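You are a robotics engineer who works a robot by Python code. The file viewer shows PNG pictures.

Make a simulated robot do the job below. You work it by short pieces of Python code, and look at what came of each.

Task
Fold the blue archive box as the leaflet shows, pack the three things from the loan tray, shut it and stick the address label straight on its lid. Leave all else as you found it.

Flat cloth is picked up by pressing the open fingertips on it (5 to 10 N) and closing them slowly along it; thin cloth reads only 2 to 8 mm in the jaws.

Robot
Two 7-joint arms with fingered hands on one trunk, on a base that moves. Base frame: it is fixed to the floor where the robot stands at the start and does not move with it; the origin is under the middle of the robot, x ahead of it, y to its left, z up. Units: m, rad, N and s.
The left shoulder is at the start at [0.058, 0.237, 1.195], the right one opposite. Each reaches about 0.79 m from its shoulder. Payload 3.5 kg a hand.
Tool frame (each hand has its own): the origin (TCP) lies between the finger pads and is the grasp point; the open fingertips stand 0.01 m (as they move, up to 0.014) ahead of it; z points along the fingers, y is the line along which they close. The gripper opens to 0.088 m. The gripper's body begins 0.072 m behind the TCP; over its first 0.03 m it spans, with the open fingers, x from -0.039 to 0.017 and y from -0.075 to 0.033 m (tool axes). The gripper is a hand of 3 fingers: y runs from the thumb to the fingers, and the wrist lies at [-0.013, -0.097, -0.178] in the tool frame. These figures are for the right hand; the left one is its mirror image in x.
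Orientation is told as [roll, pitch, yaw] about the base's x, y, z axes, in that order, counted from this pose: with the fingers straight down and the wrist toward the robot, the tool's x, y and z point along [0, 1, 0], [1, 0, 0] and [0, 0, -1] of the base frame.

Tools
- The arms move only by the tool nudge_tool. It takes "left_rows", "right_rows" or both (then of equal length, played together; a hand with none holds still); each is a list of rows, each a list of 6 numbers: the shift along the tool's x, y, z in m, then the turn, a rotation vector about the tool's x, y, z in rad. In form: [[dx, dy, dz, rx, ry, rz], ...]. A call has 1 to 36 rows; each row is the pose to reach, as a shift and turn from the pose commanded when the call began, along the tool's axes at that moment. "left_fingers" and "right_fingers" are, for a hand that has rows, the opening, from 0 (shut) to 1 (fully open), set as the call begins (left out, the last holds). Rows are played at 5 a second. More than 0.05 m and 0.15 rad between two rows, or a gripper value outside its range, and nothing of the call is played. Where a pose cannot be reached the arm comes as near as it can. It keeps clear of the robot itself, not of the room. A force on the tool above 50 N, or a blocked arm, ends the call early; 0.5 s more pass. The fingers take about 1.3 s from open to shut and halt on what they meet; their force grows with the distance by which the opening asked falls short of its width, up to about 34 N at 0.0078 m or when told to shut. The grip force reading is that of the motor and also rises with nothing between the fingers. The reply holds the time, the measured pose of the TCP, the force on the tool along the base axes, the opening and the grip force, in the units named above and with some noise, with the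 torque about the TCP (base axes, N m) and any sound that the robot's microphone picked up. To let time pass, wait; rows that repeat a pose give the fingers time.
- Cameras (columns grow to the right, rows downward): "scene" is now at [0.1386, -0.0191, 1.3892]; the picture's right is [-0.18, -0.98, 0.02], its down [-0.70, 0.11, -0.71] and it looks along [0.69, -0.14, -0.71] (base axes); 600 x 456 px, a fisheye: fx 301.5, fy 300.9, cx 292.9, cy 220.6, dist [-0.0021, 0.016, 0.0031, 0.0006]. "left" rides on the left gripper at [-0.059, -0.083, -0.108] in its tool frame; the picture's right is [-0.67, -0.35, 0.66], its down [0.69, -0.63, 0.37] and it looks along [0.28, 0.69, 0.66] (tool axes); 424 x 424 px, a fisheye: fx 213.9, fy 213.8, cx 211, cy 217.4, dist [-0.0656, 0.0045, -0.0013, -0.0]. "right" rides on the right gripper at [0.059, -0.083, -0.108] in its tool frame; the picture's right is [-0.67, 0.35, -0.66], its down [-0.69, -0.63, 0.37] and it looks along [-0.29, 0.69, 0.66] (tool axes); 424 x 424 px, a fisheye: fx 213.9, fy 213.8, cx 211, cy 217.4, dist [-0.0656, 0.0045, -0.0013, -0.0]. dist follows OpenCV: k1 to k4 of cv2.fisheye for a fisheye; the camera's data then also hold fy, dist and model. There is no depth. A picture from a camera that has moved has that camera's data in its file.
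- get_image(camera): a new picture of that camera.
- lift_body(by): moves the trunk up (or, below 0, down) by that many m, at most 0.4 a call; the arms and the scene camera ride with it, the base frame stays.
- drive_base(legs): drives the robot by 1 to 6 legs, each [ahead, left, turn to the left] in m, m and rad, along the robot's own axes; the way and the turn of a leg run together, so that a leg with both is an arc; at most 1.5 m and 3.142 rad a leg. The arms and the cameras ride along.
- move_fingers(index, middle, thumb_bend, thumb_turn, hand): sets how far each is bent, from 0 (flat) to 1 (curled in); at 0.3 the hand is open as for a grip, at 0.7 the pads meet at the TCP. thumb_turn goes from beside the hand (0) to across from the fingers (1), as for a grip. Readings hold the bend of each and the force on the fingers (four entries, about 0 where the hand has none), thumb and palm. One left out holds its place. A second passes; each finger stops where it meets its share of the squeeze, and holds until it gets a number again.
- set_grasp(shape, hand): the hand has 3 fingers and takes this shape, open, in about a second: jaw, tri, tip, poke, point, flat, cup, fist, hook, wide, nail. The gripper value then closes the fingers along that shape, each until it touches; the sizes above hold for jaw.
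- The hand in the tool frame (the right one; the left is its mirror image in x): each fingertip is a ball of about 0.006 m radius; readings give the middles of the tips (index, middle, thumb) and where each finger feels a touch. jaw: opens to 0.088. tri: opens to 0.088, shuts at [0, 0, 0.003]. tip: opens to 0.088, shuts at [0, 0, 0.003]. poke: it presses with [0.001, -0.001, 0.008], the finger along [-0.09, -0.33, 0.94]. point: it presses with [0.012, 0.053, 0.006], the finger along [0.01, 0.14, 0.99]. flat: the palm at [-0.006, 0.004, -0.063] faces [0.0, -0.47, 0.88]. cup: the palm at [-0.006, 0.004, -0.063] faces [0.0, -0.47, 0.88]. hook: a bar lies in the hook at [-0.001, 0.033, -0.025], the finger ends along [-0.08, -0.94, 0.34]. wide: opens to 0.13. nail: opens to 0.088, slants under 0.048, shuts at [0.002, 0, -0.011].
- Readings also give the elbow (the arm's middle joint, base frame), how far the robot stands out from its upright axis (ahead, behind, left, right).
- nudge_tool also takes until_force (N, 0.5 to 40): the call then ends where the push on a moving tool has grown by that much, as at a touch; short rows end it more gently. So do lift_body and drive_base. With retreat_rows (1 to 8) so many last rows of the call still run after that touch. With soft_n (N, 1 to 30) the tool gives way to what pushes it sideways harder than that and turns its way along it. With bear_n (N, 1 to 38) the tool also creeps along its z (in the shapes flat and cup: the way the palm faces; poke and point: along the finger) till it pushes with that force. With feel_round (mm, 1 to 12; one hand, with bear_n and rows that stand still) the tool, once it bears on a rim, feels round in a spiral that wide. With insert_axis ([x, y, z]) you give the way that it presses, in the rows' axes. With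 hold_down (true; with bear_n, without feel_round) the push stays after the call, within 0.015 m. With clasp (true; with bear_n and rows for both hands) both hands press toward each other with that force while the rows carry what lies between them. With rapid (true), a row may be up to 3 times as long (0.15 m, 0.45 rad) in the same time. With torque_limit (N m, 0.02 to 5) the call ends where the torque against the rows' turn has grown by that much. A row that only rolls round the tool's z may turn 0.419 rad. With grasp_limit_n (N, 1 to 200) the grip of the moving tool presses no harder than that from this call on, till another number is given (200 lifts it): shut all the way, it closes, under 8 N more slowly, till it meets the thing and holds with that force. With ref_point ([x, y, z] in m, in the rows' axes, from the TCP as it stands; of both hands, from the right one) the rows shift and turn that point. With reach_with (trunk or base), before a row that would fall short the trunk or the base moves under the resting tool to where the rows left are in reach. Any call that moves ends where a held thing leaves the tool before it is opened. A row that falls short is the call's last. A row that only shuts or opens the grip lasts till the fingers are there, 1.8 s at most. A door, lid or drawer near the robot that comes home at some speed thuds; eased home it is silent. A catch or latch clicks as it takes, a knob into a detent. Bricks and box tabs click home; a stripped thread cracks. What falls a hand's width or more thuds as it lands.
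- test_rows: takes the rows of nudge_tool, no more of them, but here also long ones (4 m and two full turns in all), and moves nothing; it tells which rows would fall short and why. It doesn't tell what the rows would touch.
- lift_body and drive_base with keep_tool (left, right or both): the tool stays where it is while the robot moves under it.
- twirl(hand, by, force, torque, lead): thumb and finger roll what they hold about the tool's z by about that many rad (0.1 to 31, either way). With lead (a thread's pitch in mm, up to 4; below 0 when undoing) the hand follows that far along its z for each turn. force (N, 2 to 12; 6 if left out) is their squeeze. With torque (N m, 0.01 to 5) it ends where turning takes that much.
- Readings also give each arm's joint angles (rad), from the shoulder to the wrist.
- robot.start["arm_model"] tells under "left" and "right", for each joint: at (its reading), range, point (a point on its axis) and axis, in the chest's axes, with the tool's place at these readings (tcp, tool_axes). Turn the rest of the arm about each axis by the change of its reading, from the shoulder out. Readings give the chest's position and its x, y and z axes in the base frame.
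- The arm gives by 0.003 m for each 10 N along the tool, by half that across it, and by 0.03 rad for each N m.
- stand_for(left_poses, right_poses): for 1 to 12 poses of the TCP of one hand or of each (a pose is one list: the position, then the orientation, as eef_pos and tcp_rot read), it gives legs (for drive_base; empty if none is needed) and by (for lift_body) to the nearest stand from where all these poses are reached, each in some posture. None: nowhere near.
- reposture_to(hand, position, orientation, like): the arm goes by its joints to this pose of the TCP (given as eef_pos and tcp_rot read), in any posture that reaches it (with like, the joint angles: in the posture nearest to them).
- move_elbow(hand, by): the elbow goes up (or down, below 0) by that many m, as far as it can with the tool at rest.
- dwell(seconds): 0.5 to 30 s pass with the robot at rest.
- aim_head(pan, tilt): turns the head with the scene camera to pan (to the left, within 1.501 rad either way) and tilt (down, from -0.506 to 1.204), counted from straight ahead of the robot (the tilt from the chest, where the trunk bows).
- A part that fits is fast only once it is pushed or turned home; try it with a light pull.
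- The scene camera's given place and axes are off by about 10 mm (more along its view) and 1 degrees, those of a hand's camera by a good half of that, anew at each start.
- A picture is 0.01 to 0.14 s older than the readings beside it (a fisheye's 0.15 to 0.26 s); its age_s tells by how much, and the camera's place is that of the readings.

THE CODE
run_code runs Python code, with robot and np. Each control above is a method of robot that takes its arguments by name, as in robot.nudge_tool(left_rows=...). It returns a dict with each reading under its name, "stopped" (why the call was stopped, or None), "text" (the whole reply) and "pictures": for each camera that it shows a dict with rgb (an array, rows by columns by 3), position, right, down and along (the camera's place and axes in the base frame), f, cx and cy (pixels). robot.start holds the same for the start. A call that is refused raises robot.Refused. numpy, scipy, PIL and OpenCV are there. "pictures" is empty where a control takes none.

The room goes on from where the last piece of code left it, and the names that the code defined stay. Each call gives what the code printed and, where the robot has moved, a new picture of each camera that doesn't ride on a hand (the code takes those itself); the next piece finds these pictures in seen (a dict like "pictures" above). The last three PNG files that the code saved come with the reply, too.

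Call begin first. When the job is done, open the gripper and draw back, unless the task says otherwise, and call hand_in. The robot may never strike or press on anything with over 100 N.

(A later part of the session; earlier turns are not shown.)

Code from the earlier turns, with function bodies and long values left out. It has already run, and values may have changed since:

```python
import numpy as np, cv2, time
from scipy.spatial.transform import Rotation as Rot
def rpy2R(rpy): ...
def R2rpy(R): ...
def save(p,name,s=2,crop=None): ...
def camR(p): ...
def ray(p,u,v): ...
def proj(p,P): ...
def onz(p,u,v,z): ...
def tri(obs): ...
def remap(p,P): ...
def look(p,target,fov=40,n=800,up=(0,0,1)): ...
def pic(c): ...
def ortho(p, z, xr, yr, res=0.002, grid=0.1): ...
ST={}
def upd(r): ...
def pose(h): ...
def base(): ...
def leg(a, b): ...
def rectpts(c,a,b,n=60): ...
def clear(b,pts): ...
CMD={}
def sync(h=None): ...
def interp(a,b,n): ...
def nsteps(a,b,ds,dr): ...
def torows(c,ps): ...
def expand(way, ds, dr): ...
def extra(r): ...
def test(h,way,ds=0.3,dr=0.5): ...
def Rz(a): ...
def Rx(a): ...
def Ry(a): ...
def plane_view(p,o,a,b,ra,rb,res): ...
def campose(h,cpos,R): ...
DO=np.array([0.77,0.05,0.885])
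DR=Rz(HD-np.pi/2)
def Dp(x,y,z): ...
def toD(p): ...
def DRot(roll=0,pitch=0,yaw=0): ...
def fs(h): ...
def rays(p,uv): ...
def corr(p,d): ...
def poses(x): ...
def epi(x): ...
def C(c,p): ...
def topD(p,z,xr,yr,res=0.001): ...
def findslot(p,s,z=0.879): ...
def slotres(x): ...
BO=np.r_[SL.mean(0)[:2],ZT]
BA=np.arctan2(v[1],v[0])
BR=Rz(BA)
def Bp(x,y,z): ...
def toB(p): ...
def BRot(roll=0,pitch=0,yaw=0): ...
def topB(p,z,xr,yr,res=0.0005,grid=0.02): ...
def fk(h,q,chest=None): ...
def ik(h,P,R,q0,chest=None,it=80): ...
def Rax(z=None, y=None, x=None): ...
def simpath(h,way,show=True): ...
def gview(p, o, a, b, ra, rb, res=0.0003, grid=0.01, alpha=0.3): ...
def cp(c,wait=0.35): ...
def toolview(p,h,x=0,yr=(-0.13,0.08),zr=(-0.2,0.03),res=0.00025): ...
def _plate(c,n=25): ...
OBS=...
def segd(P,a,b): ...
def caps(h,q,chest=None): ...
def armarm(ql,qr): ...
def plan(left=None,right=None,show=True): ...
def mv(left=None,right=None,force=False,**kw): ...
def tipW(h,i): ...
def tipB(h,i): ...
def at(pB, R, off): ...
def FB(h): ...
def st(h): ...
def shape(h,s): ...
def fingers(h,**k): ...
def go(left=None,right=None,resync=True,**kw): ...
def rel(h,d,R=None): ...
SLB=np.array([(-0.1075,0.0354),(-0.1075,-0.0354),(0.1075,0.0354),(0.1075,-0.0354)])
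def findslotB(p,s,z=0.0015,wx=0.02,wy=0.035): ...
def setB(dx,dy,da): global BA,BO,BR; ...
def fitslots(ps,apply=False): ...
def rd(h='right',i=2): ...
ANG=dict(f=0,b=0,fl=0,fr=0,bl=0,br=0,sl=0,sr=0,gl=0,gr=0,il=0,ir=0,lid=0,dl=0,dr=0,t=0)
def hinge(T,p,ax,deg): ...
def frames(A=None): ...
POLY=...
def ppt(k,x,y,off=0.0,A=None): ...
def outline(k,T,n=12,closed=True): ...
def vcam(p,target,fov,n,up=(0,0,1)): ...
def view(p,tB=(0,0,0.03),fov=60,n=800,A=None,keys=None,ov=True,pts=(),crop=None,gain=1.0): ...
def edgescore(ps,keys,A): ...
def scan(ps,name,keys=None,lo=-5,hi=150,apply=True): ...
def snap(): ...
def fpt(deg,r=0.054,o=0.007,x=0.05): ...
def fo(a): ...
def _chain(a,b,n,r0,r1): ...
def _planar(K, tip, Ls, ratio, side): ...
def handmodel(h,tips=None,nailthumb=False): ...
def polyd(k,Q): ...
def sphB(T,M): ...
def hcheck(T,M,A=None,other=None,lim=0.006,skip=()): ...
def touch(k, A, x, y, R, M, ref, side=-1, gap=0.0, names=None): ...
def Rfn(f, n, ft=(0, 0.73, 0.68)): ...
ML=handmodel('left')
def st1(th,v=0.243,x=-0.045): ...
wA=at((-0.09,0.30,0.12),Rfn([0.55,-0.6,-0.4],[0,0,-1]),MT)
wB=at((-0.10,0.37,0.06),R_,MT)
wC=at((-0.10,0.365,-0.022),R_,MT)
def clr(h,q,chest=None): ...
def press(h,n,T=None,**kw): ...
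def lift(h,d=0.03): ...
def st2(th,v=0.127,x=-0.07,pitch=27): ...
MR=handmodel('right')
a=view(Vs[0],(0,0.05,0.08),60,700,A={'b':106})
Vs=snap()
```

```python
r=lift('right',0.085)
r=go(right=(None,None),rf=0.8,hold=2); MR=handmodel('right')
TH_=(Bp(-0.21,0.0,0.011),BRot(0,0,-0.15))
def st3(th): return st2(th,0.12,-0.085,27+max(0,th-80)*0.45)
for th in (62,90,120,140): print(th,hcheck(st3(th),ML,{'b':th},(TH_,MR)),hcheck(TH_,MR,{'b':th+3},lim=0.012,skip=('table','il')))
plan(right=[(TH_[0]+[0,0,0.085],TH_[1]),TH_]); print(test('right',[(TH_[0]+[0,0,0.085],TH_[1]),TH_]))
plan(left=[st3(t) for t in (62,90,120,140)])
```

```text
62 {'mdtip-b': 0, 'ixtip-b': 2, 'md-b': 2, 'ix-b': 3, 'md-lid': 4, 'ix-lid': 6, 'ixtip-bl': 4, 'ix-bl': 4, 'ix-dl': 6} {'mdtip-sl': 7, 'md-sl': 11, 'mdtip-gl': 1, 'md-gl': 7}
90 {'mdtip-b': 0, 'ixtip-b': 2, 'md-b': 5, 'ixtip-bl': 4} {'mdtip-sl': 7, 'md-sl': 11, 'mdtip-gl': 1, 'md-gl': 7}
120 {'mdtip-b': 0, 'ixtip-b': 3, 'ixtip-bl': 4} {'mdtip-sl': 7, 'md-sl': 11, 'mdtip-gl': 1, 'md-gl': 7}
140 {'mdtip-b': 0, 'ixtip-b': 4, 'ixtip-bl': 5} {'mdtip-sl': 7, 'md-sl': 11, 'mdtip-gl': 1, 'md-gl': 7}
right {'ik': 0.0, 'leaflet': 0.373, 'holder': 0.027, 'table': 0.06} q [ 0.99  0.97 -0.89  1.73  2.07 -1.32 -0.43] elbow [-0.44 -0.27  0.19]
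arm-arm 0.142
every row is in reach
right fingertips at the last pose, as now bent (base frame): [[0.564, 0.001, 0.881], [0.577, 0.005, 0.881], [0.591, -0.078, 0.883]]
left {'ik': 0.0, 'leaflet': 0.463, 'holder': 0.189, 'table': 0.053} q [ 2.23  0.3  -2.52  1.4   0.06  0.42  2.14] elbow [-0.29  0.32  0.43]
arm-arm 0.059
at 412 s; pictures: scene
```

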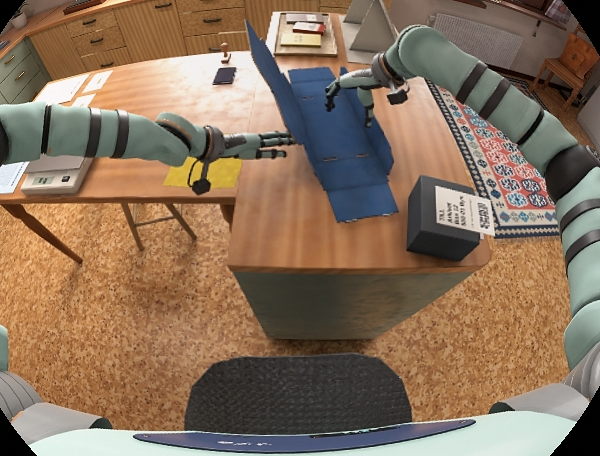

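```python
TH_=(Bp(-0.217,0.0,0.011),BRot(0,0,-0.05))
r=mv(right=(TH_[0]+[0,0,0.085],TH_[1])); press('right',26,TH_)
def st3(th): return st2(th,0.12,-0.076,27+max(0,th-70)*0.5)
r=mv(left=st3(60),ds=0.01)
for a in (80,100,115,127,135):
    a0={80:64,100:84,115:103,127:118,135:129}[a]
    r=mv(left=[st3(t) for t in np.linspace(a0,a,5)],resync=False,hold=1); t=np.radians(a); F=FB('left')
    print(a,'Fr %.1f Ft %.1f Fx %.1f'%(F@[0,np.cos(t),np.sin(t)],F@[0,-np.sin(t),np.cos(t)],F[0]),tipB('left',1),FB('right').round(1))
    if r['stopped'] or np.linalg.norm(F)>16: break
Vs=snap(); scan(Vs[:1],'b',['lid','t','dl','bl'],lo=100,hi=150); save(view(Vs[0],(0,0.02,0.06),60,800),'a.png',1)
```

```text
right tcp [-0.2187  0.003   0.009 ] tips [[-0.2214, 0.044, 0.0073], [-0.2073, 0.0426, 0.0073], [-0.2212, -0.0397, 0.0057]] F [-0.4 -3.  27.2] ff [0.0, 20.0, 0.0, 0.0] bend [0.38, 0.39, 0.37, 0.98]
80 Fr -0.8 Ft -0.8 Fx 1.8 [-0.0764  0.0857  0.0483] [-1.3 -3.5 26.2]
100 Fr -1.4 Ft -2.0 Fx -0.1 [-0.0747  0.0679  0.0493] [-1.5 -3.1 26.1]
115 Fr 0.0 Ft -3.5 Fx 0.7 [-0.0744  0.053   0.0503] [ 0.7 -3.6 26.9]
127 Fr 0.1 Ft -3.4 Fx 1.3 [-0.0736  0.0418  0.0466] [-1.1 -3.4 26.1]
135 Fr -0.7 Ft -3.4 Fx 1.6 [-0.0737  0.0357  0.0425] [-1.1 -3.  26. ]
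b [(135.0, 1.37), (109.0, 1.17), (100.0, 1.15)]
at 428 s; pictures: scene, a.png
```

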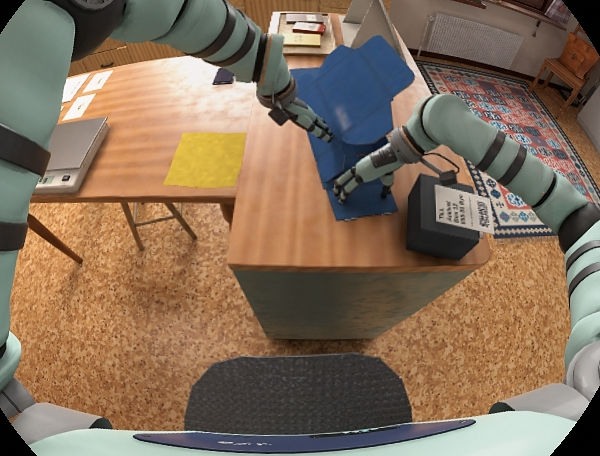

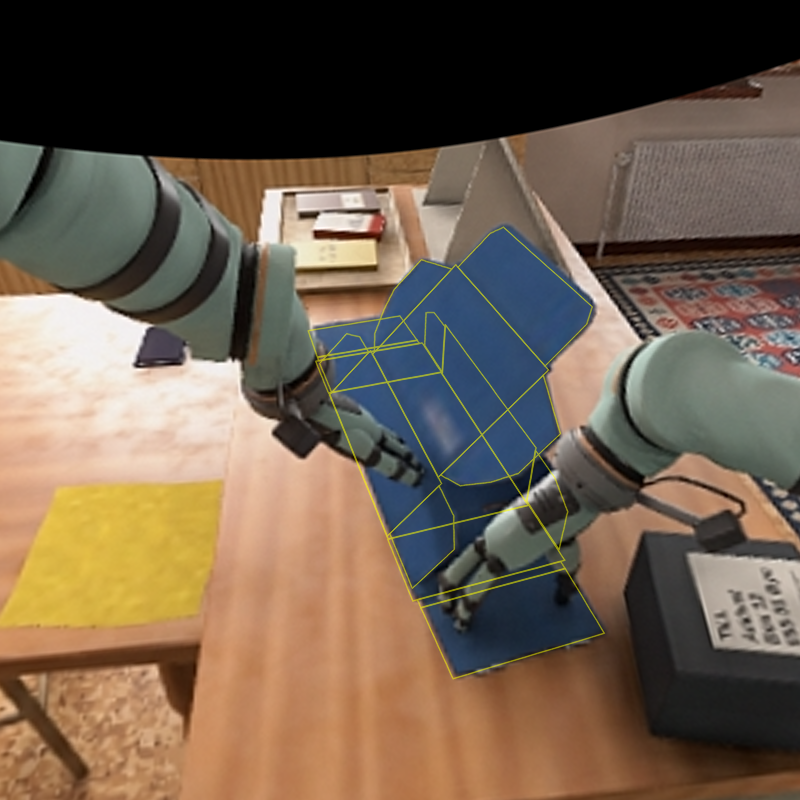

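```python
r=mv(left=[st3(t) for t in range(130,74,-5)],resync=False)
Vs=snap(); scan(Vs[:1],'b',['lid','t','dl','bl'],lo=70,hi=120); scan(Vs[:1],'f',['f','fl','fr'],lo=70,hi=120,apply=False); save(view(Vs[0],(0,0.02,0.08),60,800),'a.png',1)
```

```text
b [(77.0, 1.67), (98.0, 1.35)]
f [(84.0, 1.33), (88.0, 1.33), (117.0, 1.07)]
at 431 s; pictures: scene, a.png
```

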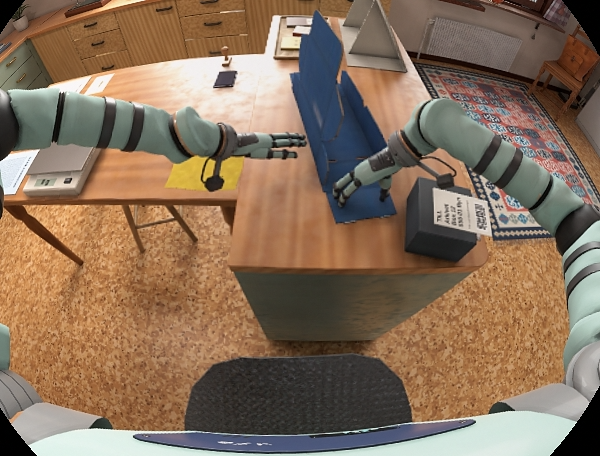

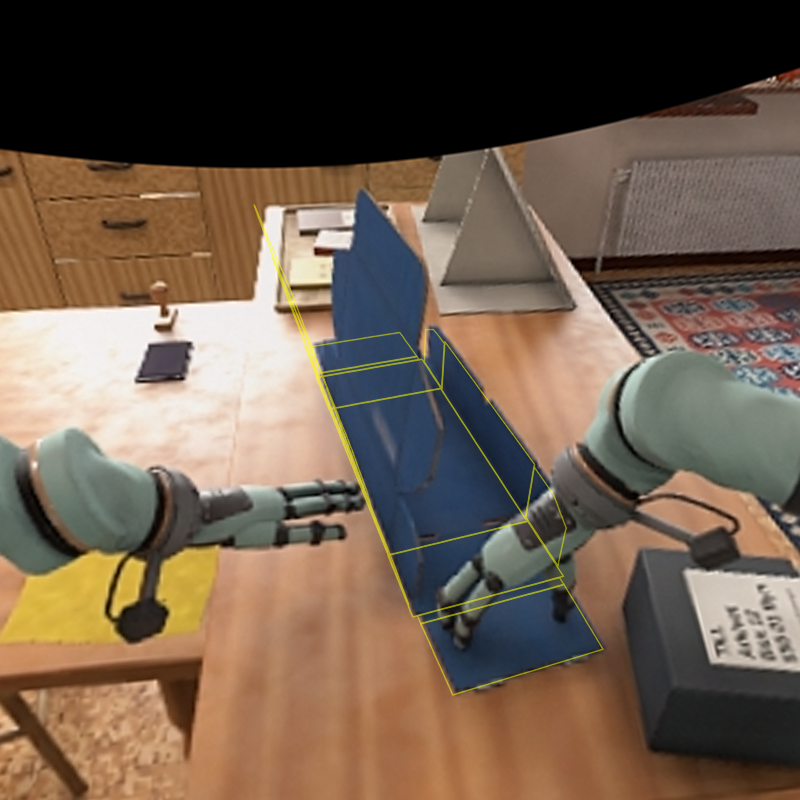

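```python
src=r'''
def edgescore(ps,keys,A):
    T=frames(A); tot=0
    for p in ps:
        if '_g' not in p:
            f=cv2.GaussianBlur(np.log(np.asarray(p['rgb']).astype(np.float32)+20),(0,0),0.8); p['_g']=(cv2.Sobel(f,cv2.CV_32F,1,0)/8,cv2.Sobel(f,cv2.CV_32F,0,1)/8)
        gx,gy=p['_g']
        for k in keys:
            Q=outline(k,T,14,False); uv=proj(p,Q); t=np.diff(uv,axis=0); L=np.linalg.norm(t,axis=1); c=((uv[1:]+uv[:-1])/2).astype(np.float32); nrm=np.c_[-t[:,1],t[:,0]]/(L[:,None]+1e-9)
            a=cv2.remap(gx,c[None,:,0],c[None,:,1],cv2.INTER_LINEAR)[0]; b=cv2.remap(gy,c[None,:,0],c[None,:,1],cv2.INTER_LINEAR)[0]
            g=np.linalg.norm(a*nrm[:,:1]+b*nrm[:,1:],axis=1); W=np.linalg.norm(np.diff(Q,axis=0),axis=1)
            v=Q.mean(0)-p['position']; cs=abs(v@(BR@T[k][:3,2]))/np.linalg.norm(v)
            tot+=(np.sqrt(np.minimum(g,0.15))*W).sum()*min(1,0.6+cs*4)
    return tot
'''
open('h14.py','w').write(src); exec(src)
ANG['b']=98; ANG['f']=86
r=mv(left=(CMD['left'][0]+BR@[-0.06,0.03,0.04],None))
r=lift('right',0.1)
shape('left','point'); r=go(right=(None,None),rf=0.3,hold=3); MR=handmodel('right'); ML=handmodel('left'); print(fs('left')[:2])
FP=(0,0.4,0.92)
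TH_=(Bp(-0.025,-0.02,0.011),BRot(0,0,-0.9))
print(hcheck(TH_,MR,{'bl':140},lim=0.015,skip=('table','base')))
def ebl(a):
    yaw=np.radians(-22+a*0.28); R=Rfn([np.cos(yaw)*0.8,np.sin(yaw)*0.8,-0.6],[0,0,-1],FP)
    return touch('bl',{'bl':a},-0.161,0.099,R,ML,'ixtip')
for a in (-10,0,30,60,90,120,140): print(a,hcheck(ebl(a),ML,{'bl':max(a,0)},(TH_,MR),lim=0.008))
plan(right=[(TH_[0]+[0,0,0.1],TH_[1]),TH_]); plan(left=[ebl(a) for a in (-10,60,140)])
```

```text
STOP: stopped in row 4 (right hand): the held thing left the tool; the commanded pose is now the measured one | right joints allow a turn about the tool's z of: [2.269, -3.84] / stopped in row 4 (right hand): the held thing left the tool; the commanded pose is now the measured one
([0.28, 1.0, 0.99, 0.87], [[-0.0119, 0.0529, -0.0001], [0.0081, -0.0063, -0.0492], [-0.0147, 0.0257, -0.0214]])
{}
-10 {}
0 {'ixtip-bl': 0, 'ix-bl': 2}
30 {'ixtip-bl': 0, 'ix-bl': 3}
60 {'ixtip-bl': 0, 'ix-bl': 3}
90 {'ixtip-bl': 0, 'ix-bl': 3, 'cam-holder': 3}
120 {'ixtip-bl': 0, 'ix-bl': 2, 'cam-holder': -4}
140 {'ixtip-bl': 0, 'ix-bl': 2, 'cam-holder': 1}
right {'ik': 0.0, 'leaflet': 0.306, 'holder': 0.051, 'table': 0.06} q [ 1.25  0.64 -0.98  1.02  1.73 -1.07 -0.05] elbow [-0.37 -0.18  0.21]
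arm-arm 0.129
left {'ik': 0.0, 'leaflet': 0.457, 'holder': 0.002, 'table': 0.038} q [ 1.42 -0.12 -1.47  0.99  0.96 -2.16  2.68] elbow [-0.32  0.26  0.19]
arm-arm -0.034
at 436 s; pictures: scene
```

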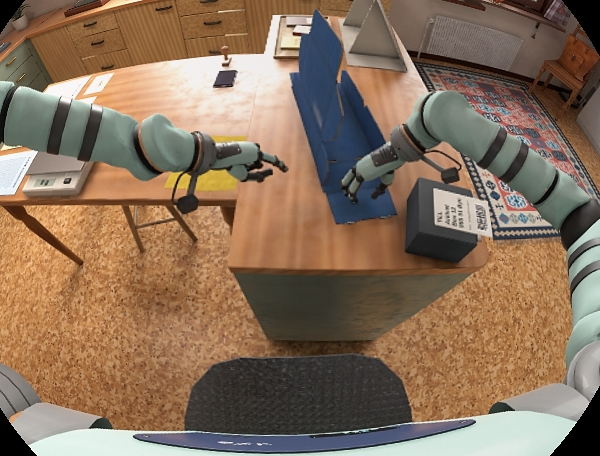

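```python
src=r'''
def lift(h,d=0.03):
    sync(h); T=rel(h,(0,0,d),CMD[h][1])
    for i in range(3):
        r=go(**{h:T},ds=0.02,quiet=True)
        if np.linalg.norm(pose(h)[0]-T[0])<0.004: break
    return r
'''
open('h15.py','w').write(src); exec(src)
st('right'); r=lift('right',0.09-toB(pose('right')[0])[2]+0.01)
def ebl(a):
    yaw=np.radians(-24+a*0.24); R=Rfn([np.cos(yaw)*0.78,np.sin(yaw)*0.78,-0.62],[0,-0.25,-1],FP)
    return touch('bl',{'bl':a},-0.161,0.099,R,ML,'ixtip')
for a in (-10,0,30,60,90,120,140): print(a,hcheck(ebl(a),ML,{'bl':max(a,0)},(TH_,MR),lim=0.012))
r=mv(right=(TH_[0]+[0,0,0.09],TH_[1])); press('right',14,TH_)
plan(left=[ebl(a) for a in (-10,60,140)]); print(test('left',[ebl(a) for a in (-10,60,140)],0.05,0.2))
```

```text
right tcp [-0.2213  0.0009  0.026 ] tips [[-0.225, 0.0209, 0.0225], [-0.2117, 0.0198, 0.0232], [-0.2217, -0.0174, 0.0237]] F [0.7 0.1 0.3] ff [0.0, 0.0, 0.1, 0.1] bend [0.58, 0.58, 0.57, 1.0]
-10 {'ixtip-bl': 9, 'ix-bl': 12}
0 {'ixtip-bl': 0, 'ix-bl': 3}
30 {'ixtip-bl': 0, 'ix-bl': 4}
60 {'ixtip-bl': 0, 'ix-bl': 4}
90 {'ixtip-bl': 0, 'ix-bl': 3, 'cam-holder': 2}
120 {'ixtip-bl': 0, 'ix-bl': 2, 'cam-holder': -3}
140 {'ixtip-bl': 0, 'ix-bl': 1, 'cam-holder': 0}
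right tcp [-0.0217 -0.0205  0.0111] tips [[-0.0092, -0.0046, 0.0075], [-0.0012, -0.0152, 0.0083], [-0.0373, -0.0331, 0.009]] F [ 0.8 -0.2 14.3] ff [5.1, 0.0, 0.0, 0.1] bend [0.59, 0.59, 0.58, 1.0]
left {'ik': 0.0, 'leaflet': 0.461, 'holder': 0.004, 'table': 0.038} q [ 1.39 -0.08 -1.43  1.05  0.89 -2.1   2.86] elbow [-0.32  0.27  0.18]
arm-arm 0.038
every row is in reach
left fingertips at the last pose, as now bent (base frame): [[0.69, 0.045, 0.908], [0.62, 0.009, 0.92], [0.667, 0.02, 0.916]]
at 444 s; pictures: scene
```

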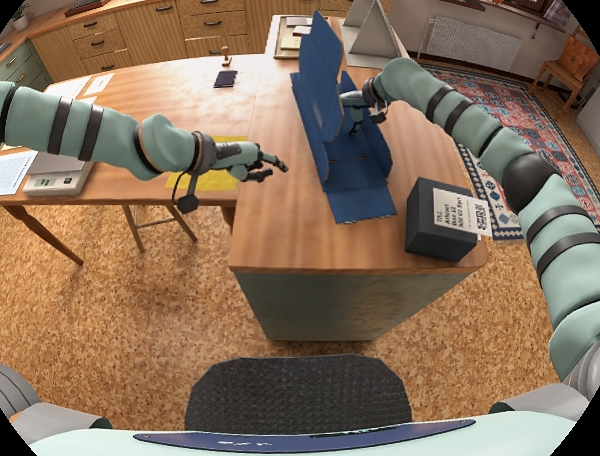

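```python
def ebl(a):
    yaw=np.radians(-24+a*0.17); pt=np.radians(42+a*0.06); R=Rfn([np.cos(yaw)*np.cos(pt),np.sin(yaw)*np.cos(pt),-np.sin(pt)],[0,-0.25,-1],FP)
    return touch('bl',{'bl':a},-0.161,0.099,R,ML,'ixtip')
for a in (-10,0,30,60,90,120,140): print(a,hcheck(ebl(a),ML,{'bl':max(a,0)},(pose('right'),MR),lim=0.012))
plan(left=[ebl(a) for a in (-10,60,140)])
```

```text
-10 {'ixtip-bl': 9, 'ix-bl': 12}
0 {'ixtip-bl': 0, 'ix-bl': 3}
30 {'ixtip-bl': 0, 'ix-bl': 4}
60 {'ixtip-bl': 0, 'ix-bl': 3}
90 {'ixtip-bl': 0, 'ix-bl': 2}
120 {'ixtip-bl': 0, 'ix-bl': 0, 'md-dl': 12}
140 {'md-b': 12, 'ixtip-bl': 0, 'ix-bl': -2, 'palm-dl': 0, 'md-dl': 1}
left {'ik': 0.0, 'leaflet': 0.456, 'holder': 0.035, 'table': 0.053} q [ 1.51  0.09 -1.48  1.26  1.11 -1.91  2.77] elbow [-0.28  0.3   0.22]
arm-arm 0.036
at 444 s; pictures: none, as the robot has not moved
```

```python
src=r'''
def hmin(T,M,A=None,other=None,skip=(),soft=None,cap=0.02):
    # smallest clearance; 'soft' maps (part,panel) -> allowance added
    Cn=sphB(T,M); F=frames(A); best=(cap,None)
    def rec(k,d):
        nonlocal best
        d=d.copy()
        for s in skip:
            if s==k: return
            if isinstance(s,tuple) and s[1]==k: d[M[2]==s[0]]=9
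        if soft:
            for (n,kk),v in soft.items():
                if kk==k: d[M[2]==n]+=v
        i=np.argmin(d)
        if d[i]<best[0]: best=(d[i],M[2][i]+'-'+k)
    for k in POLY: rec(k,polyd(k,(Cn-F[k][:3,3])@F[k][:3,:3])-M[1]-0.001)
    W=Cn@BR.T+BO; Dd=(W-DO)@DR; on=(Dd[:,0]>-0.37-M[1])&(Dd[:,1]<0.21+M[1])&(Dd[:,1]>-0.31-M[1])
    rec('table',np.where(on,Cn[:,2]-M[1]+0.001,1))
    for k,P in OBS.items():
        if np.linalg.norm(P-T[0],axis=1).min()<0.3: rec(k,np.linalg.norm(W[:,None]-P[None,::3],axis=2).min(1)-M[1]-0.012)
    if other is not None: C2=sphB(*other); rec('other',(np.linalg.norm(Cn[:,None]-C2[None],axis=2)-other[1][1][None]).min(1)-M[1]-0.005)
    return best
def Rypr(yaw,pitch,roll,ft):
    # finger heading (deg from +x), dip (deg), roll (deg; 0 = palm down, + = palm turns to the finger's left)
    y,p,r=np.radians([yaw,pitch,roll]); f=np.array([np.cos(y)*np.cos(p),np.sin(y)*np.cos(p),-np.sin(p)]); l=np.array([-np.sin(y),np.cos(y),0]); d=np.cross(l,f)
    return Rfn(f,d*np.cos(r)+l*np.sin(r),ft)
'''
open('h16.py','w').write(src); exec(src)
res=[]
for yaw in range(-5,40,7):
    for pt in range(35,75,7):
        for ro in (-50,-30,-10,10):
            T_=touch('bl',{'bl':140},-0.163,0.101,Rypr(yaw,pt,ro,FP),ML,'ixtip')
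            d,n=hmin(T_,ML,{'bl':140},(pose('right'),MR),skip=[('ixtip','bl')],soft={('ix','bl'):0.008}); res.append((round(d*1000,1),n,yaw,pt,ro))
res.sort(key=lambda x:-x[0]); print(res[:14])
```

```text
[(np.float64(9.8), 'ix-bl', 9, 35, 10), (np.float64(8.7), 'ix-bl', 2, 35, -10), (np.float64(8.5), 'palm-dl', 16, 49, 10), (np.float64(8.0), 'ix-bl', 9, 42, -50), (np.float64(7.7), 'ix-bl', 23, 56, 10), (np.float64(7.6), 'ix-bl', 16, 49, -30), (np.float64(7.4), 'ix-bl', -5, 35, -30), (np.float64(7.1), 'palm-other', 23, 49, -30), (np.float64(7.1), 'palm-other', 30, 49, -10), (np.float64(7.0), 'ix-bl', 2, 42, -50), (np.float64(6.9), 'ix-bl', 9, 49, -50), (np.float64(6.9), 'ix-bl', 9, 49, -30), (np.float64(6.7), 'ix-bl', -5, 35, -50), (np.float64(6.7), 'md-dl', -5, 35, -10)]
at 444 s; pictures: none, as the robot has not moved
```

```python
def ebl(a):
    s=max(a,0)/140
    return touch('bl',{'bl':a},-0.162,0.100,Rypr(-24+36*s**1.6,42+5*s**0.5,-25,FP),ML,'ixtip')
for a in (-10,0,30,60,90,105,120,140): print(a,hcheck(ebl(a),ML,{'bl':max(a,0)},(pose('right'),MR),lim=0.012))
T0=ebl(-16)
r=mv(left=[(T0[0]+BR@[-0.02,0.025,0.02],T0[1]),T0]); st('left')
for a0,a in ((-10,30),(35,70),(75,105),(110,138)):
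    r=mv(left=[ebl(t) for t in np.linspace(a0,a,8)],resync=False,hold=1); F=FB('left')
    print(a,F.round(1),ST['left_finger forces'],tipB('left',0),FB('right').round(1))
    if r['stopped'] or np.linalg.norm(F)>8: break
Vs=snap(); save(np.hstack([view(Vs[0],(-0.09,0.02,0.04),36,700,A={'bl':135},keys=['bl','b','base','sl']),view(Vs[1],(-0.1,0.04,0.04),70,700,A={'bl':135},keys=['bl','b','base','sl'])]),'a.png',1)
```

```text
-10 {'ixtip-bl': 9}
0 {'ixtip-bl': 0, 'ix-bl': 3}
30 {'ixtip-bl': 0, 'ix-bl': 4}
60 {'ixtip-bl': 0, 'ix-bl': 3}
90 {'ixtip-bl': 0, 'ix-bl': 2}
105 {'ixtip-bl': 0, 'ix-bl': 1, 'cam-holder': 9}
120 {'ixtip-bl': 0, 'ix-bl': 1}
140 {'ixtip-bl': 0, 'ix-bl': 0}
left tcp [-0.2051  0.0953  0.0132] tips [[-0.1569, 0.0844, 0.0356], [-0.2265, 0.1192, 0.0519], [-0.1898, 0.0886, 0.0457]] F [ 0.3 -0.5  0.7] ff [0.0, 0.1, 0.1, 0.1] bend [0.29, 1.0, 0.98, 0.87]
30 [-4.4  9.   1.7] [9.9, 0.0, 0.1, 0.0, 0.0, 0.0] [-0.1595  0.0477  0.0292] [ 3.1 -4.9 16.2]
at 450 s; pictures: scene, a.png
```

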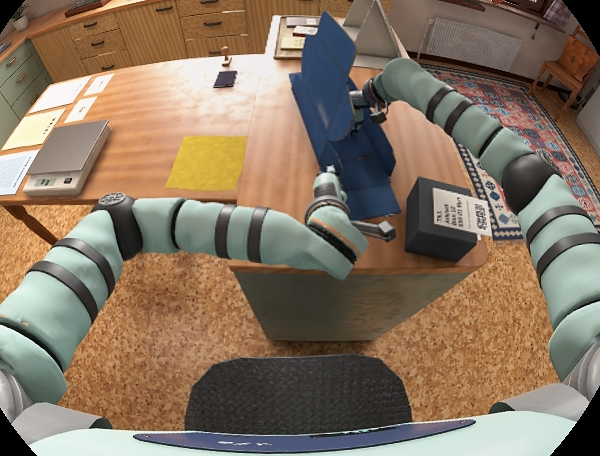

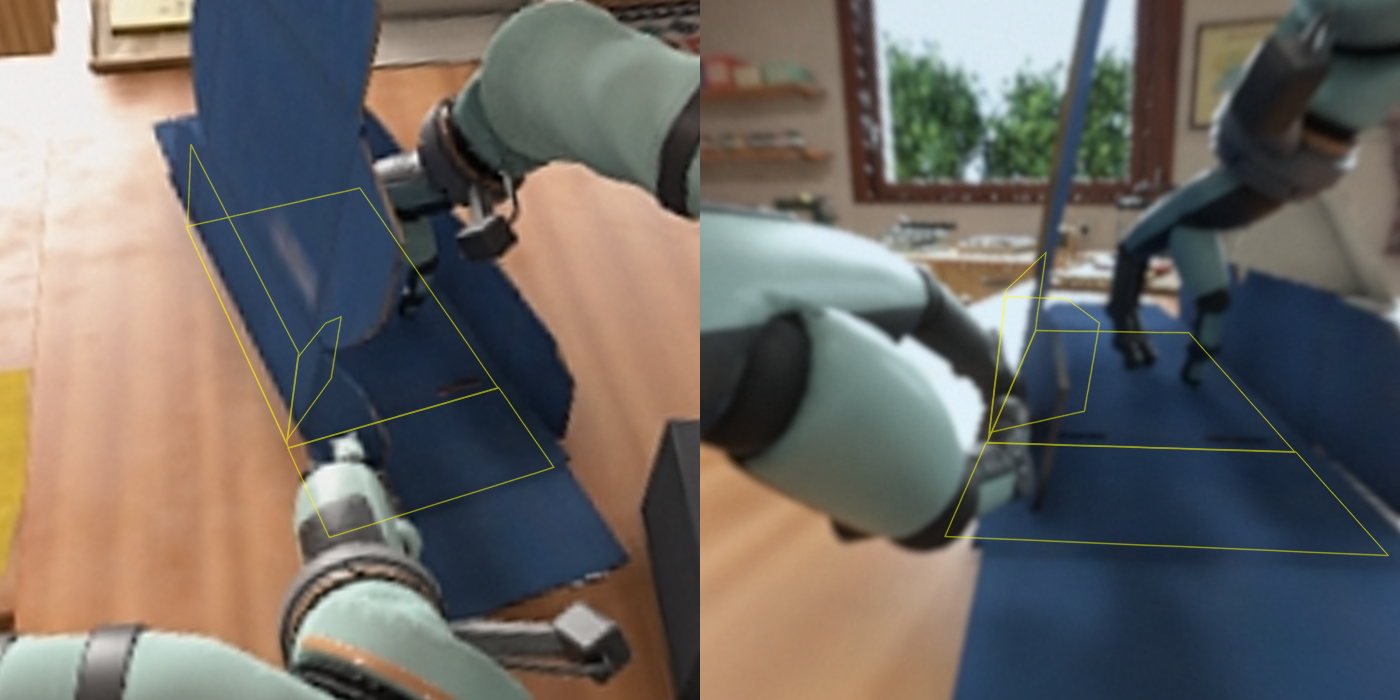

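```python
r=mv(left=[ebl(t) for t in (20,8,-4,-20)],resync=False)
r=mv(left=(T0[0]+BR@[-0.03,0.04,0.04],T0[1]))
src=r'''
def fitpose(ps,keys=('il','ir','sl','sr'),names=(),rng=(0.012,0.012,6),apply=True,show=True,extra_keys=()):
    # local search of the box pose (and some angles) on the edge score
    global BO,BA,BR
    from scipy.optimize import minimize
    B0=(BO.copy(),BA); ks=list(keys)+list(extra_keys)
    def f(x):
        global BO,BA,BR
        BO=B0[0]+Rz(B0[1])@np.array([x[0],x[1],0])*0.001; BA=B0[1]+np.radians(x[2])*0.4; BR=Rz(BA)
        return -edgescore(ps,ks,{n:ANG[n]+x[3+i] for i,n in enumerate(names)})
    best=None; rs=np.random.RandomState(0); cand=[np.zeros(3+len(names))]+[np.r_[rs.uniform(-1,1,3)*[rng[0]*1000,rng[1]*1000,rng[2]/0.4],np.zeros(len(names))] for i in range(120)]
    cand.sort(key=f)
    for x0 in cand[:3]:
        s=minimize(f,x0,method='Nelder-Mead',options=dict(initial_simplex=np.vstack([x0,x0+2.0*np.eye(len(x0))]),xatol=0.2,fatol=1e-4,maxfev=200))
        if best is None or s.fun<best.fun: best=s
    f0=f(np.zeros(3+len(names))); f(best.x)
    if show: print('pose shift mm',best.x[:2].round(1),'deg',round(best.x[2]*0.4,2),{n:round(ANG[n]+best.x[3+i],1) for i,n in enumerate(names)},'gain',round(best.fun/f0,2))
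    if apply:
        for i,n in enumerate(names): ANG[n]=float(ANG[n]+best.x[3+i])
    else: f(np.zeros(3+len(names)))
'''
open('h17.py','w').write(src); exec(src)
Vs=snap(); fitpose(Vs[:1],('il','sl','ir','f','fl','t','lid'),('b','f'),rng=(0.01,0.01,6)); fitslots(Vs[:1]) if False else None
save(np.hstack([view(Vs[0],(-0.05,0.02,0.08),55,800),view(Vs[1],(-0.1,0.04,0.06),80,800)]),'a.png',1)
```

```text
pose shift mm [-3.9 -7.4] deg 1.79 {'b': np.float64(96.8), 'f': np.float64(86.9)} gain 1.37
at 452 s; pictures: scene, a.png
```

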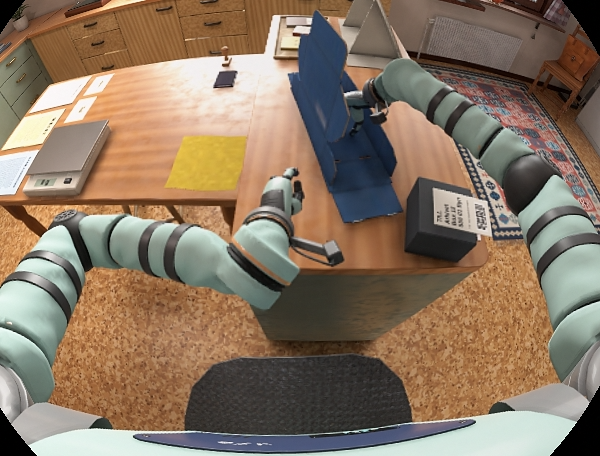

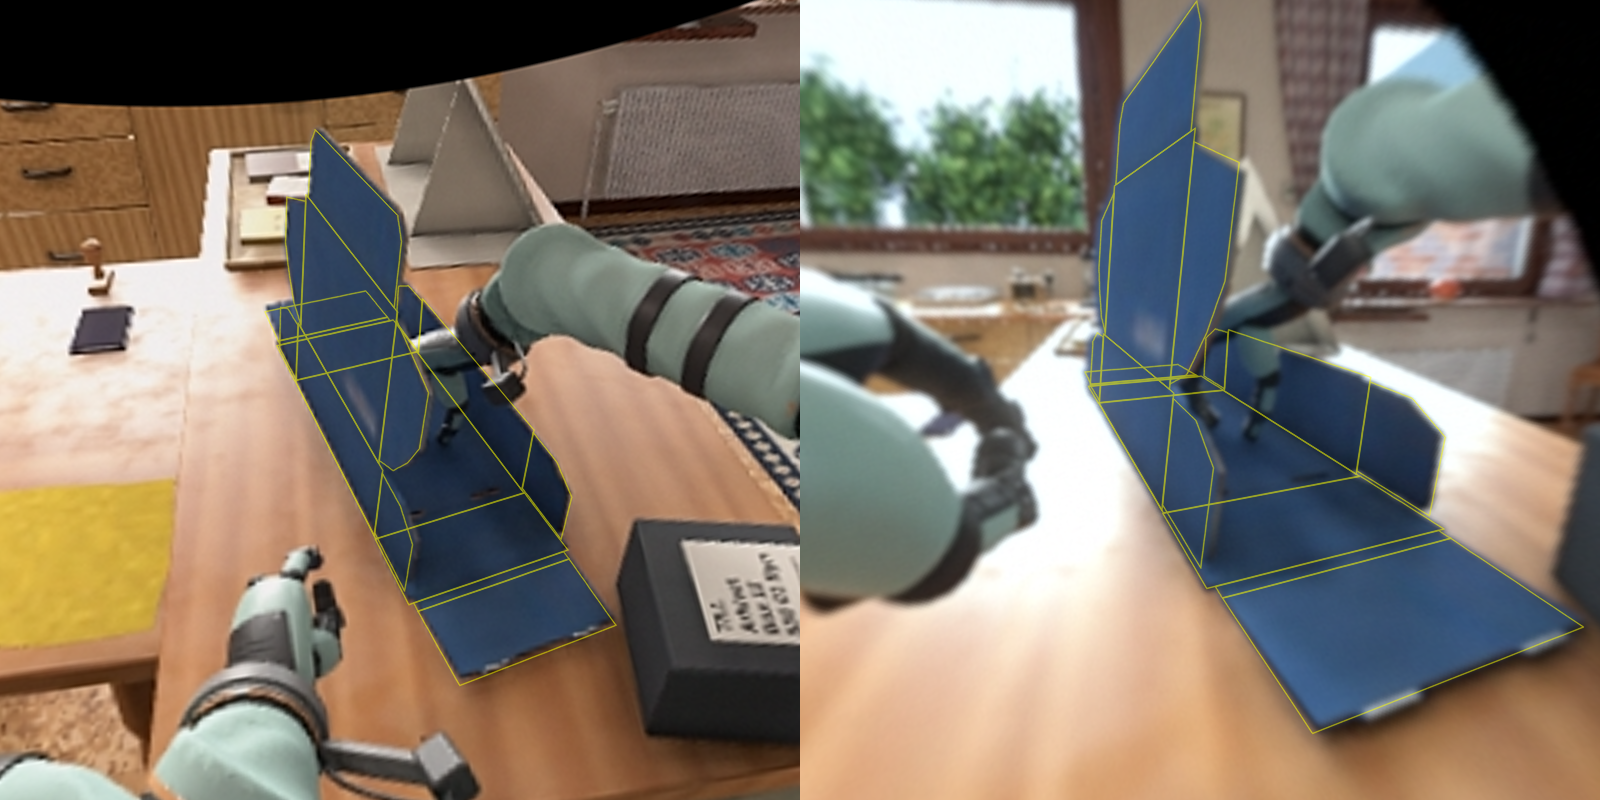

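```python
setB(0.003,0.001,0)
r=lift('right',0.02)
r=upd(robot.drive_base(legs=[[0.012,0.0,0.0]])); sync(); print(r['stopped'],toD(np.r_[base()[:2],0]))
Vs=snap(); fitpose(Vs,('il','sl','f','fl','t','lid','dl','bl'),('b','f'),rng=(0.004,0.004,2))
MR=handmodel('right'); IX=MR[0][MR[2]=='mdtip'][0]
for x in (-0.01,0.005):
  for yw in (-0.5,-0.8):
    for ytip in (0.044,):
        T1=at((x,ytip,0.0075),BRot(0,0.0,yw),IX); T2=at((x,ytip,0.0075),Rot.from_rotvec(-BR[:,0]*0.19).as_matrix()@BRot(0,0,yw),IX)
        print(x,yw,hcheck(T1,MR,lim=0.004,skip=('table',)),hcheck(T2,MR,{'b':87},lim=0.004,skip=('table',)),hmin(ebl(138),ML,{'bl':138,'b':87},(T2,MR),skip=('bl',)))
        plan(right=[T1,T2])
```

```text
None [-0.664  0.101 -0.885]
pose shift mm [-1.5 -0.4] deg 0.41 {'b': np.float64(97.3), 'f': np.float64(87.1)} gain 1.05
-0.01 -0.5 {'mdtip-base': 0, 'ixtip-base': 0, 'thtip-base': 1, 'palm-b': 2, 'md-b': -8, 'ix-b': -8, 'palm-lid': -6, 'md-lid': -3, 'ix-lid': -8} {'mdtip-base': 0, 'ixtip-base': -1, 'md-base': 4, 'ix-base': 4, 'palm-b': -1, 'md-b': -7, 'ix-b': -8, 'palm-lid': -5, 'md-lid': -2, 'ix-lid': -7} (np.float64(0.005413762184537627), 'cam-holder')
right {'ik': 0.0, 'leaflet': 0.307, 'holder': 0.064, 'table': 0.057} q [ 1.33  0.51 -1.    0.93  1.85 -1.33 -0.35] elbow [-0.33 -0.12  0.22]
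arm-arm 0.154
-0.01 -0.8 {'mdtip-base': 0, 'ixtip-base': 0, 'thtip-base': 1, 'palm-b': 1, 'md-b': -6, 'ix-b': -8, 'palm-lid': -11, 'md-lid': -1, 'ix-lid': -7} {'mdtip-base': 0, 'ixtip-base': -2, 'md-base': 4, 'ix-base': 3, 'palm-b': -3, 'md-b': -4, 'ix-b': -8, 'palm-lid': -10, 'md-lid': 0, 'ix-lid': -8} (np.float64(0.005413762184537627), 'cam-holder')
right {'ik': 0.0, 'leaflet': 0.315, 'holder': 0.064, 'table': 0.057} q [ 1.31  0.59 -1.08  1.16  1.6  -1.18  0.11] elbow [-0.34 -0.14  0.22]
arm-arm 0.118
0.005 -0.5 {'mdtip-base': 0, 'ixtip-base': 0, 'thtip-base': 1, 'palm-b': 2, 'md-b': -8, 'ix-b': -8, 'palm-lid': -6, 'md-lid': -3, 'ix-lid': -8} {'mdtip-base': 0, 'ixtip-base': -1, 'md-base': 4, 'ix-base': 4, 'palm-b': -1, 'md-b': -7, 'ix-b': -8, 'palm-lid': -5, 'md-lid': -2, 'ix-lid': -7} (np.float64(0.005413762184537627), 'cam-holder')
right {'ik': 0.0, 'leaflet': 0.297, 'holder': 0.068, 'table': 0.057} q [ 1.37  0.45 -0.98  0.78  1.87 -1.34 -0.43] elbow [-0.32 -0.1   0.22]
arm-arm 0.162
0.005 -0.8 {'mdtip-base': 0, 'ixtip-base': 0, 'thtip-base': 1, 'palm-b': 1, 'md-b': -6, 'ix-b': -8, 'palm-lid': -11, 'md-lid': -1, 'ix-lid': -7} {'mdtip-base': 0, 'ixtip-base': -2, 'md-base': 4, 'ix-base': 3, 'palm-b': -3, 'md-b': -4, 'ix-b': -8, 'palm-lid': -10, 'md-lid': 0, 'ix-lid': -8} (np.float64(0.005413762184537627), 'cam-holder')
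right {'ik': 0.0, 'leaflet': 0.315, 'holder': 0.066, 'table': 0.057} q [ 1.34  0.54 -1.07  1.05  1.62 -1.18  0.04] elbow [-0.34 -0.13  0.22]
arm-arm 0.127
at 454 s; pictures: scene
```

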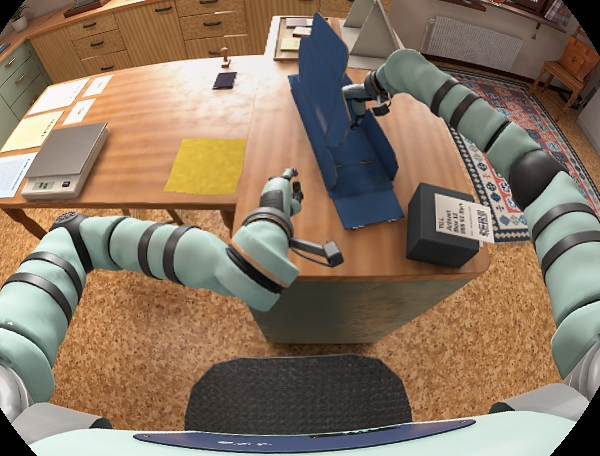

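```python
T1=at((-0.008,0.0345,0.0075),BRot(0,0.0,-0.5),IX); T1=(T1[0],T1[1])
r=mv(right=(T1[0]+BR@[0,-0.012,0.02],T1[1])); r=mv(right=(T1[0]+BR@[0,0,0.004],T1[1]))
r=go(right=rel('right',(0,0,-0.02)),ds=0.002,until_force=3,quiet=True); r=go(right=(None,None),hold=5,bear_n=8); st('right')
def rotabout(T,pW,axW,ang):
    R=Rot.from_rotvec(np.array(axW)*ang).as_matrix(); return (pW+R@(T[0]-pW),R@T[1])
c_=(tipW('right',0)+tipW('right',1))/2
r=go(right=[rotabout(CMD['right'],c_,-BR[:,0],a) for a in np.linspace(0.03,0.2,7)],resync=False,hold=4,bear_n=12,hold_down=True); st('right')
Vs=snap(); fitpose(Vs,('il','sl','f','fl','t','lid','dl','bl'),(),rng=(0.002,0.002,1),apply=False); scan(Vs,'b',['lid','t','dl','bl'],lo=75,hi=105,apply=False);  scan(Vs,'b',['bl'],lo=75,hi=105,apply=False)
save(view(Vs[1],(-0.1,0.04,0.06),80,800,A={'b':88}),'a.png',1)
```

```text
right tcp [-0.0231  0.0218  0.0113] tips [[-0.0181, 0.0404, 0.0079], [-0.0062, 0.0346, 0.0085], [-0.0332, 0.0046, 0.0093]] F [ 1.  -0.3  8.7] ff [0.0, 0.1, 0.0, 0.0] bend [0.58, 0.59, 0.59, 1.0]
right tcp [-0.0244  0.0251  0.0147] tips [[-0.0202, 0.0422, 0.0081], [-0.0075, 0.0372, 0.0097], [-0.0345, 0.0079, 0.0159]] F [-0.9  1.3 11.6] ff [12.1, 0.7, 0.1, 0.0] bend [0.59, 0.58, 0.58, 1.0]
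pose shift mm [-2.5 -0.6] deg -0.55 {} gain 1.02
b [(86.0, 1.31), (78.0, 1.05), (95.0, 1.04)]
b [(87.0, 1.23), (76.0, 0.95)]
at 462 s; pictures: scene, a.png
```

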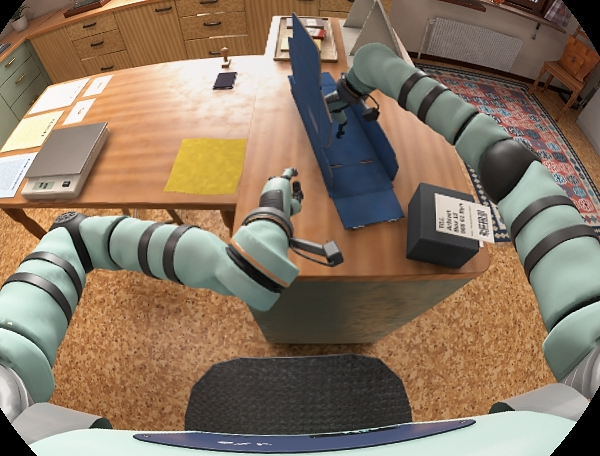

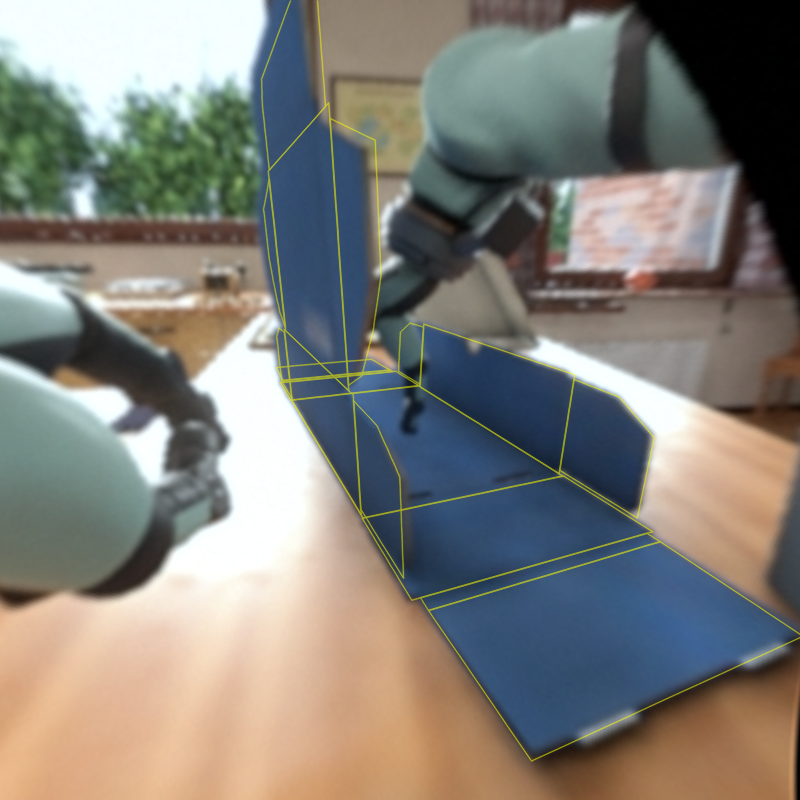

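```python
ANG['b']=87
def ebl(a):
    s=max(a,0)/140
    return touch('bl',{'bl':a},-0.162,0.098,Rypr(-26+34*s**1.8,42+7*s**0.5,-30,FP),ML,'ixtip')
MR=handmodel('right')
for a in (0,60,90,105,120,140): print(a,hcheck(ebl(a),ML,{'bl':max(a,0)},(pose('right'),MR),lim=0.012))
r=mv(left=ebl(-14))
for a0,a in ((-8,15),(19,35),(40,70),(75,105),(110,138)):
    r=mv(left=[ebl(t) for t in np.linspace(a0,a,7)],resync=False,hold=1); F=FB('left')
    print(a,F.round(1),ST['left_finger forces'],tipB('left',0),FB('right').round(1))
    if r['stopped'] or np.linalg.norm(F)>5: break
Vs=snap(); save(np.hstack([view(Vs[0],(-0.09,0.02,0.04),36,700,A={'bl':a},keys=['bl','b','base','sl']),view(Vs[1],(-0.1,0.04,0.04),70,700,A={'bl':a},keys=['bl','b','base','sl'])]),'a.png',1)
```

```text
0 {'ixtip-bl': 0, 'ix-bl': 3}
60 {'ixtip-bl': 0, 'ix-bl': 2}
90 {'ixtip-bl': 0, 'ix-bl': 2}
105 {'ixtip-bl': 0, 'ix-bl': 1}
120 {'ixtip-bl': 0, 'ix-bl': 1}
140 {'ixtip-bl': 0, 'ix-bl': 0}
15 [ 0.1  1.5 -0.4] [0.5, 0.0, 0.0, 0.0, 0.0, 0.0] [-0.1623  0.065   0.0309] [-0.8  0.1 10.8]
35 [ 0.5  1.5 -0.7] [1.1, 0.1, 0.1, 0.1, 0.0, 0.0] [-0.1561  0.0458  0.0309] [-1.  -0.5 10.9]
70 [-0.4  0.4  0.6] [0.9, 0.1, 0.0, 0.1, 0.0, 0.1] [-0.1376  0.0227  0.0308] [ 0.7  1.3 12.4]
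105 [-1.8 -0.5 -0.9] [0.7, 0.1, 0.0, 0.1, 0.0, 0.0] [-0.1062  0.0185  0.033 ] [ 0.4  1.1 11.3]
138 [-1.2 -1.  -0.2] [1.2, 0.0, 0.0, 0.0, 0.0, 0.1] [-0.0773  0.0297  0.0339] [-0.2  2.1 12.4]
at 473 s; pictures: scene, a.png
```

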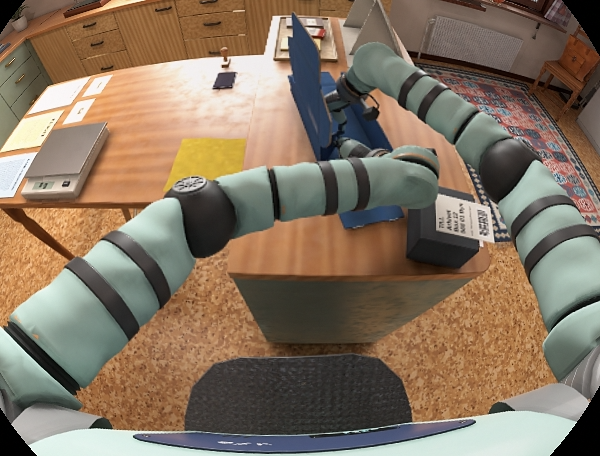

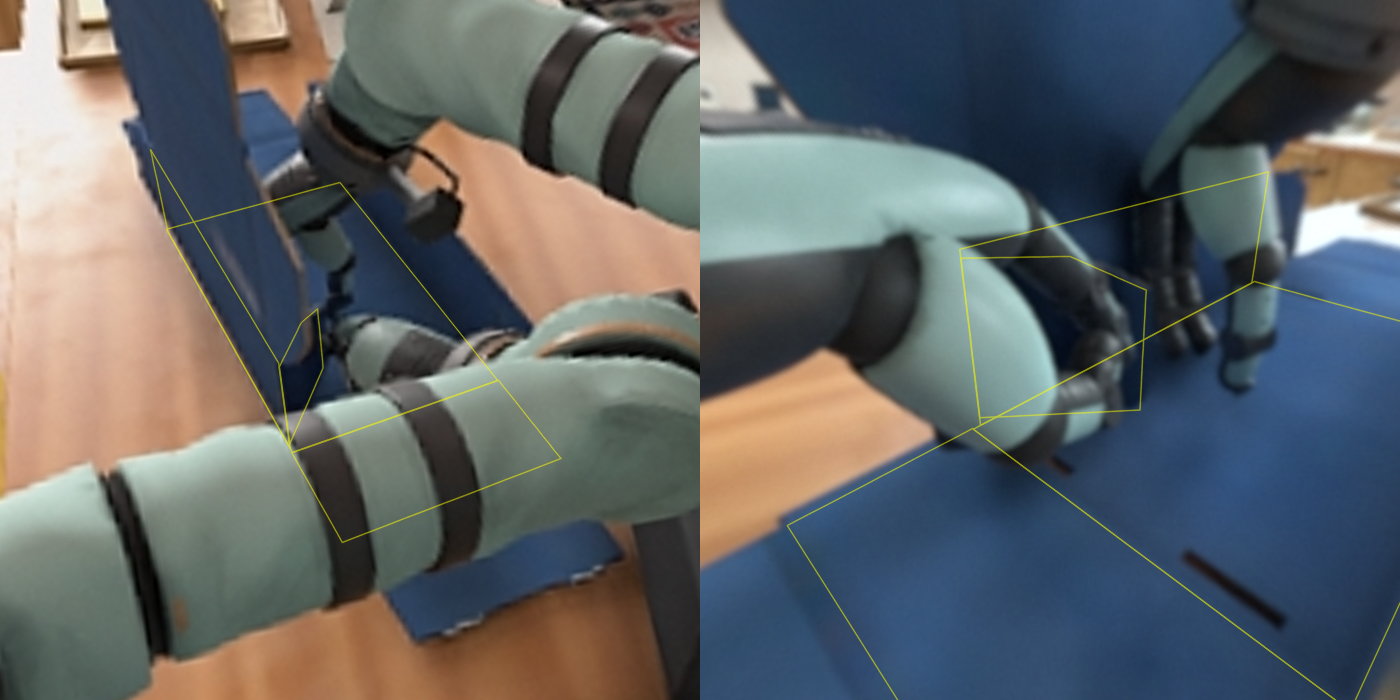

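```python
r=mv(left=[ebl(t) for t in np.linspace(132,72,9)],resync=False)
r=mv(left=(CMD['left'][0]+BR@[-0.03,0.02,0.04],None))
Vs=snap()
def fitslots(ps,apply=False,use=(0,1,2,3)):
    A=[];Bv=[]
    for p in ps:
        for i in use:
            f=findslotB(p,SLB[i])
            if f is not None: A.append(SLB[i]); Bv.append(f)
    if not A: print('no slots'); return
    A=np.array(A); Bv=np.array(Bv); print(len(A),[(a*1000).round().tolist()+((b-a)*1000).round(1).tolist() for a,b in zip(A,Bv)])
fitslots(Vs); scan(Vs,'bl',lo=60,hi=130)
save(np.hstack([view(Vs[0],(-0.09,0.02,0.04),36,700,keys=['bl','b','base','sl','il','fl']),view(Vs[1],(-0.1,0.02,0.03),70,700,keys=['bl','b','base','sl','il','fl'])]),'a.png',1)
save(topB(Vs[1],0.001,(-0.28,-0.04),(-0.1,0.1),0.0004),'b.png',1)
```

```text
2 [[-108.0, -35.0, 1.2, 1.3], [-108.0, -35.0, 0.1, 1.9]]
bl [(94.0, 1.63), (65.0, 0.93)]
at 477 s; pictures: scene, a.png, b.png
```

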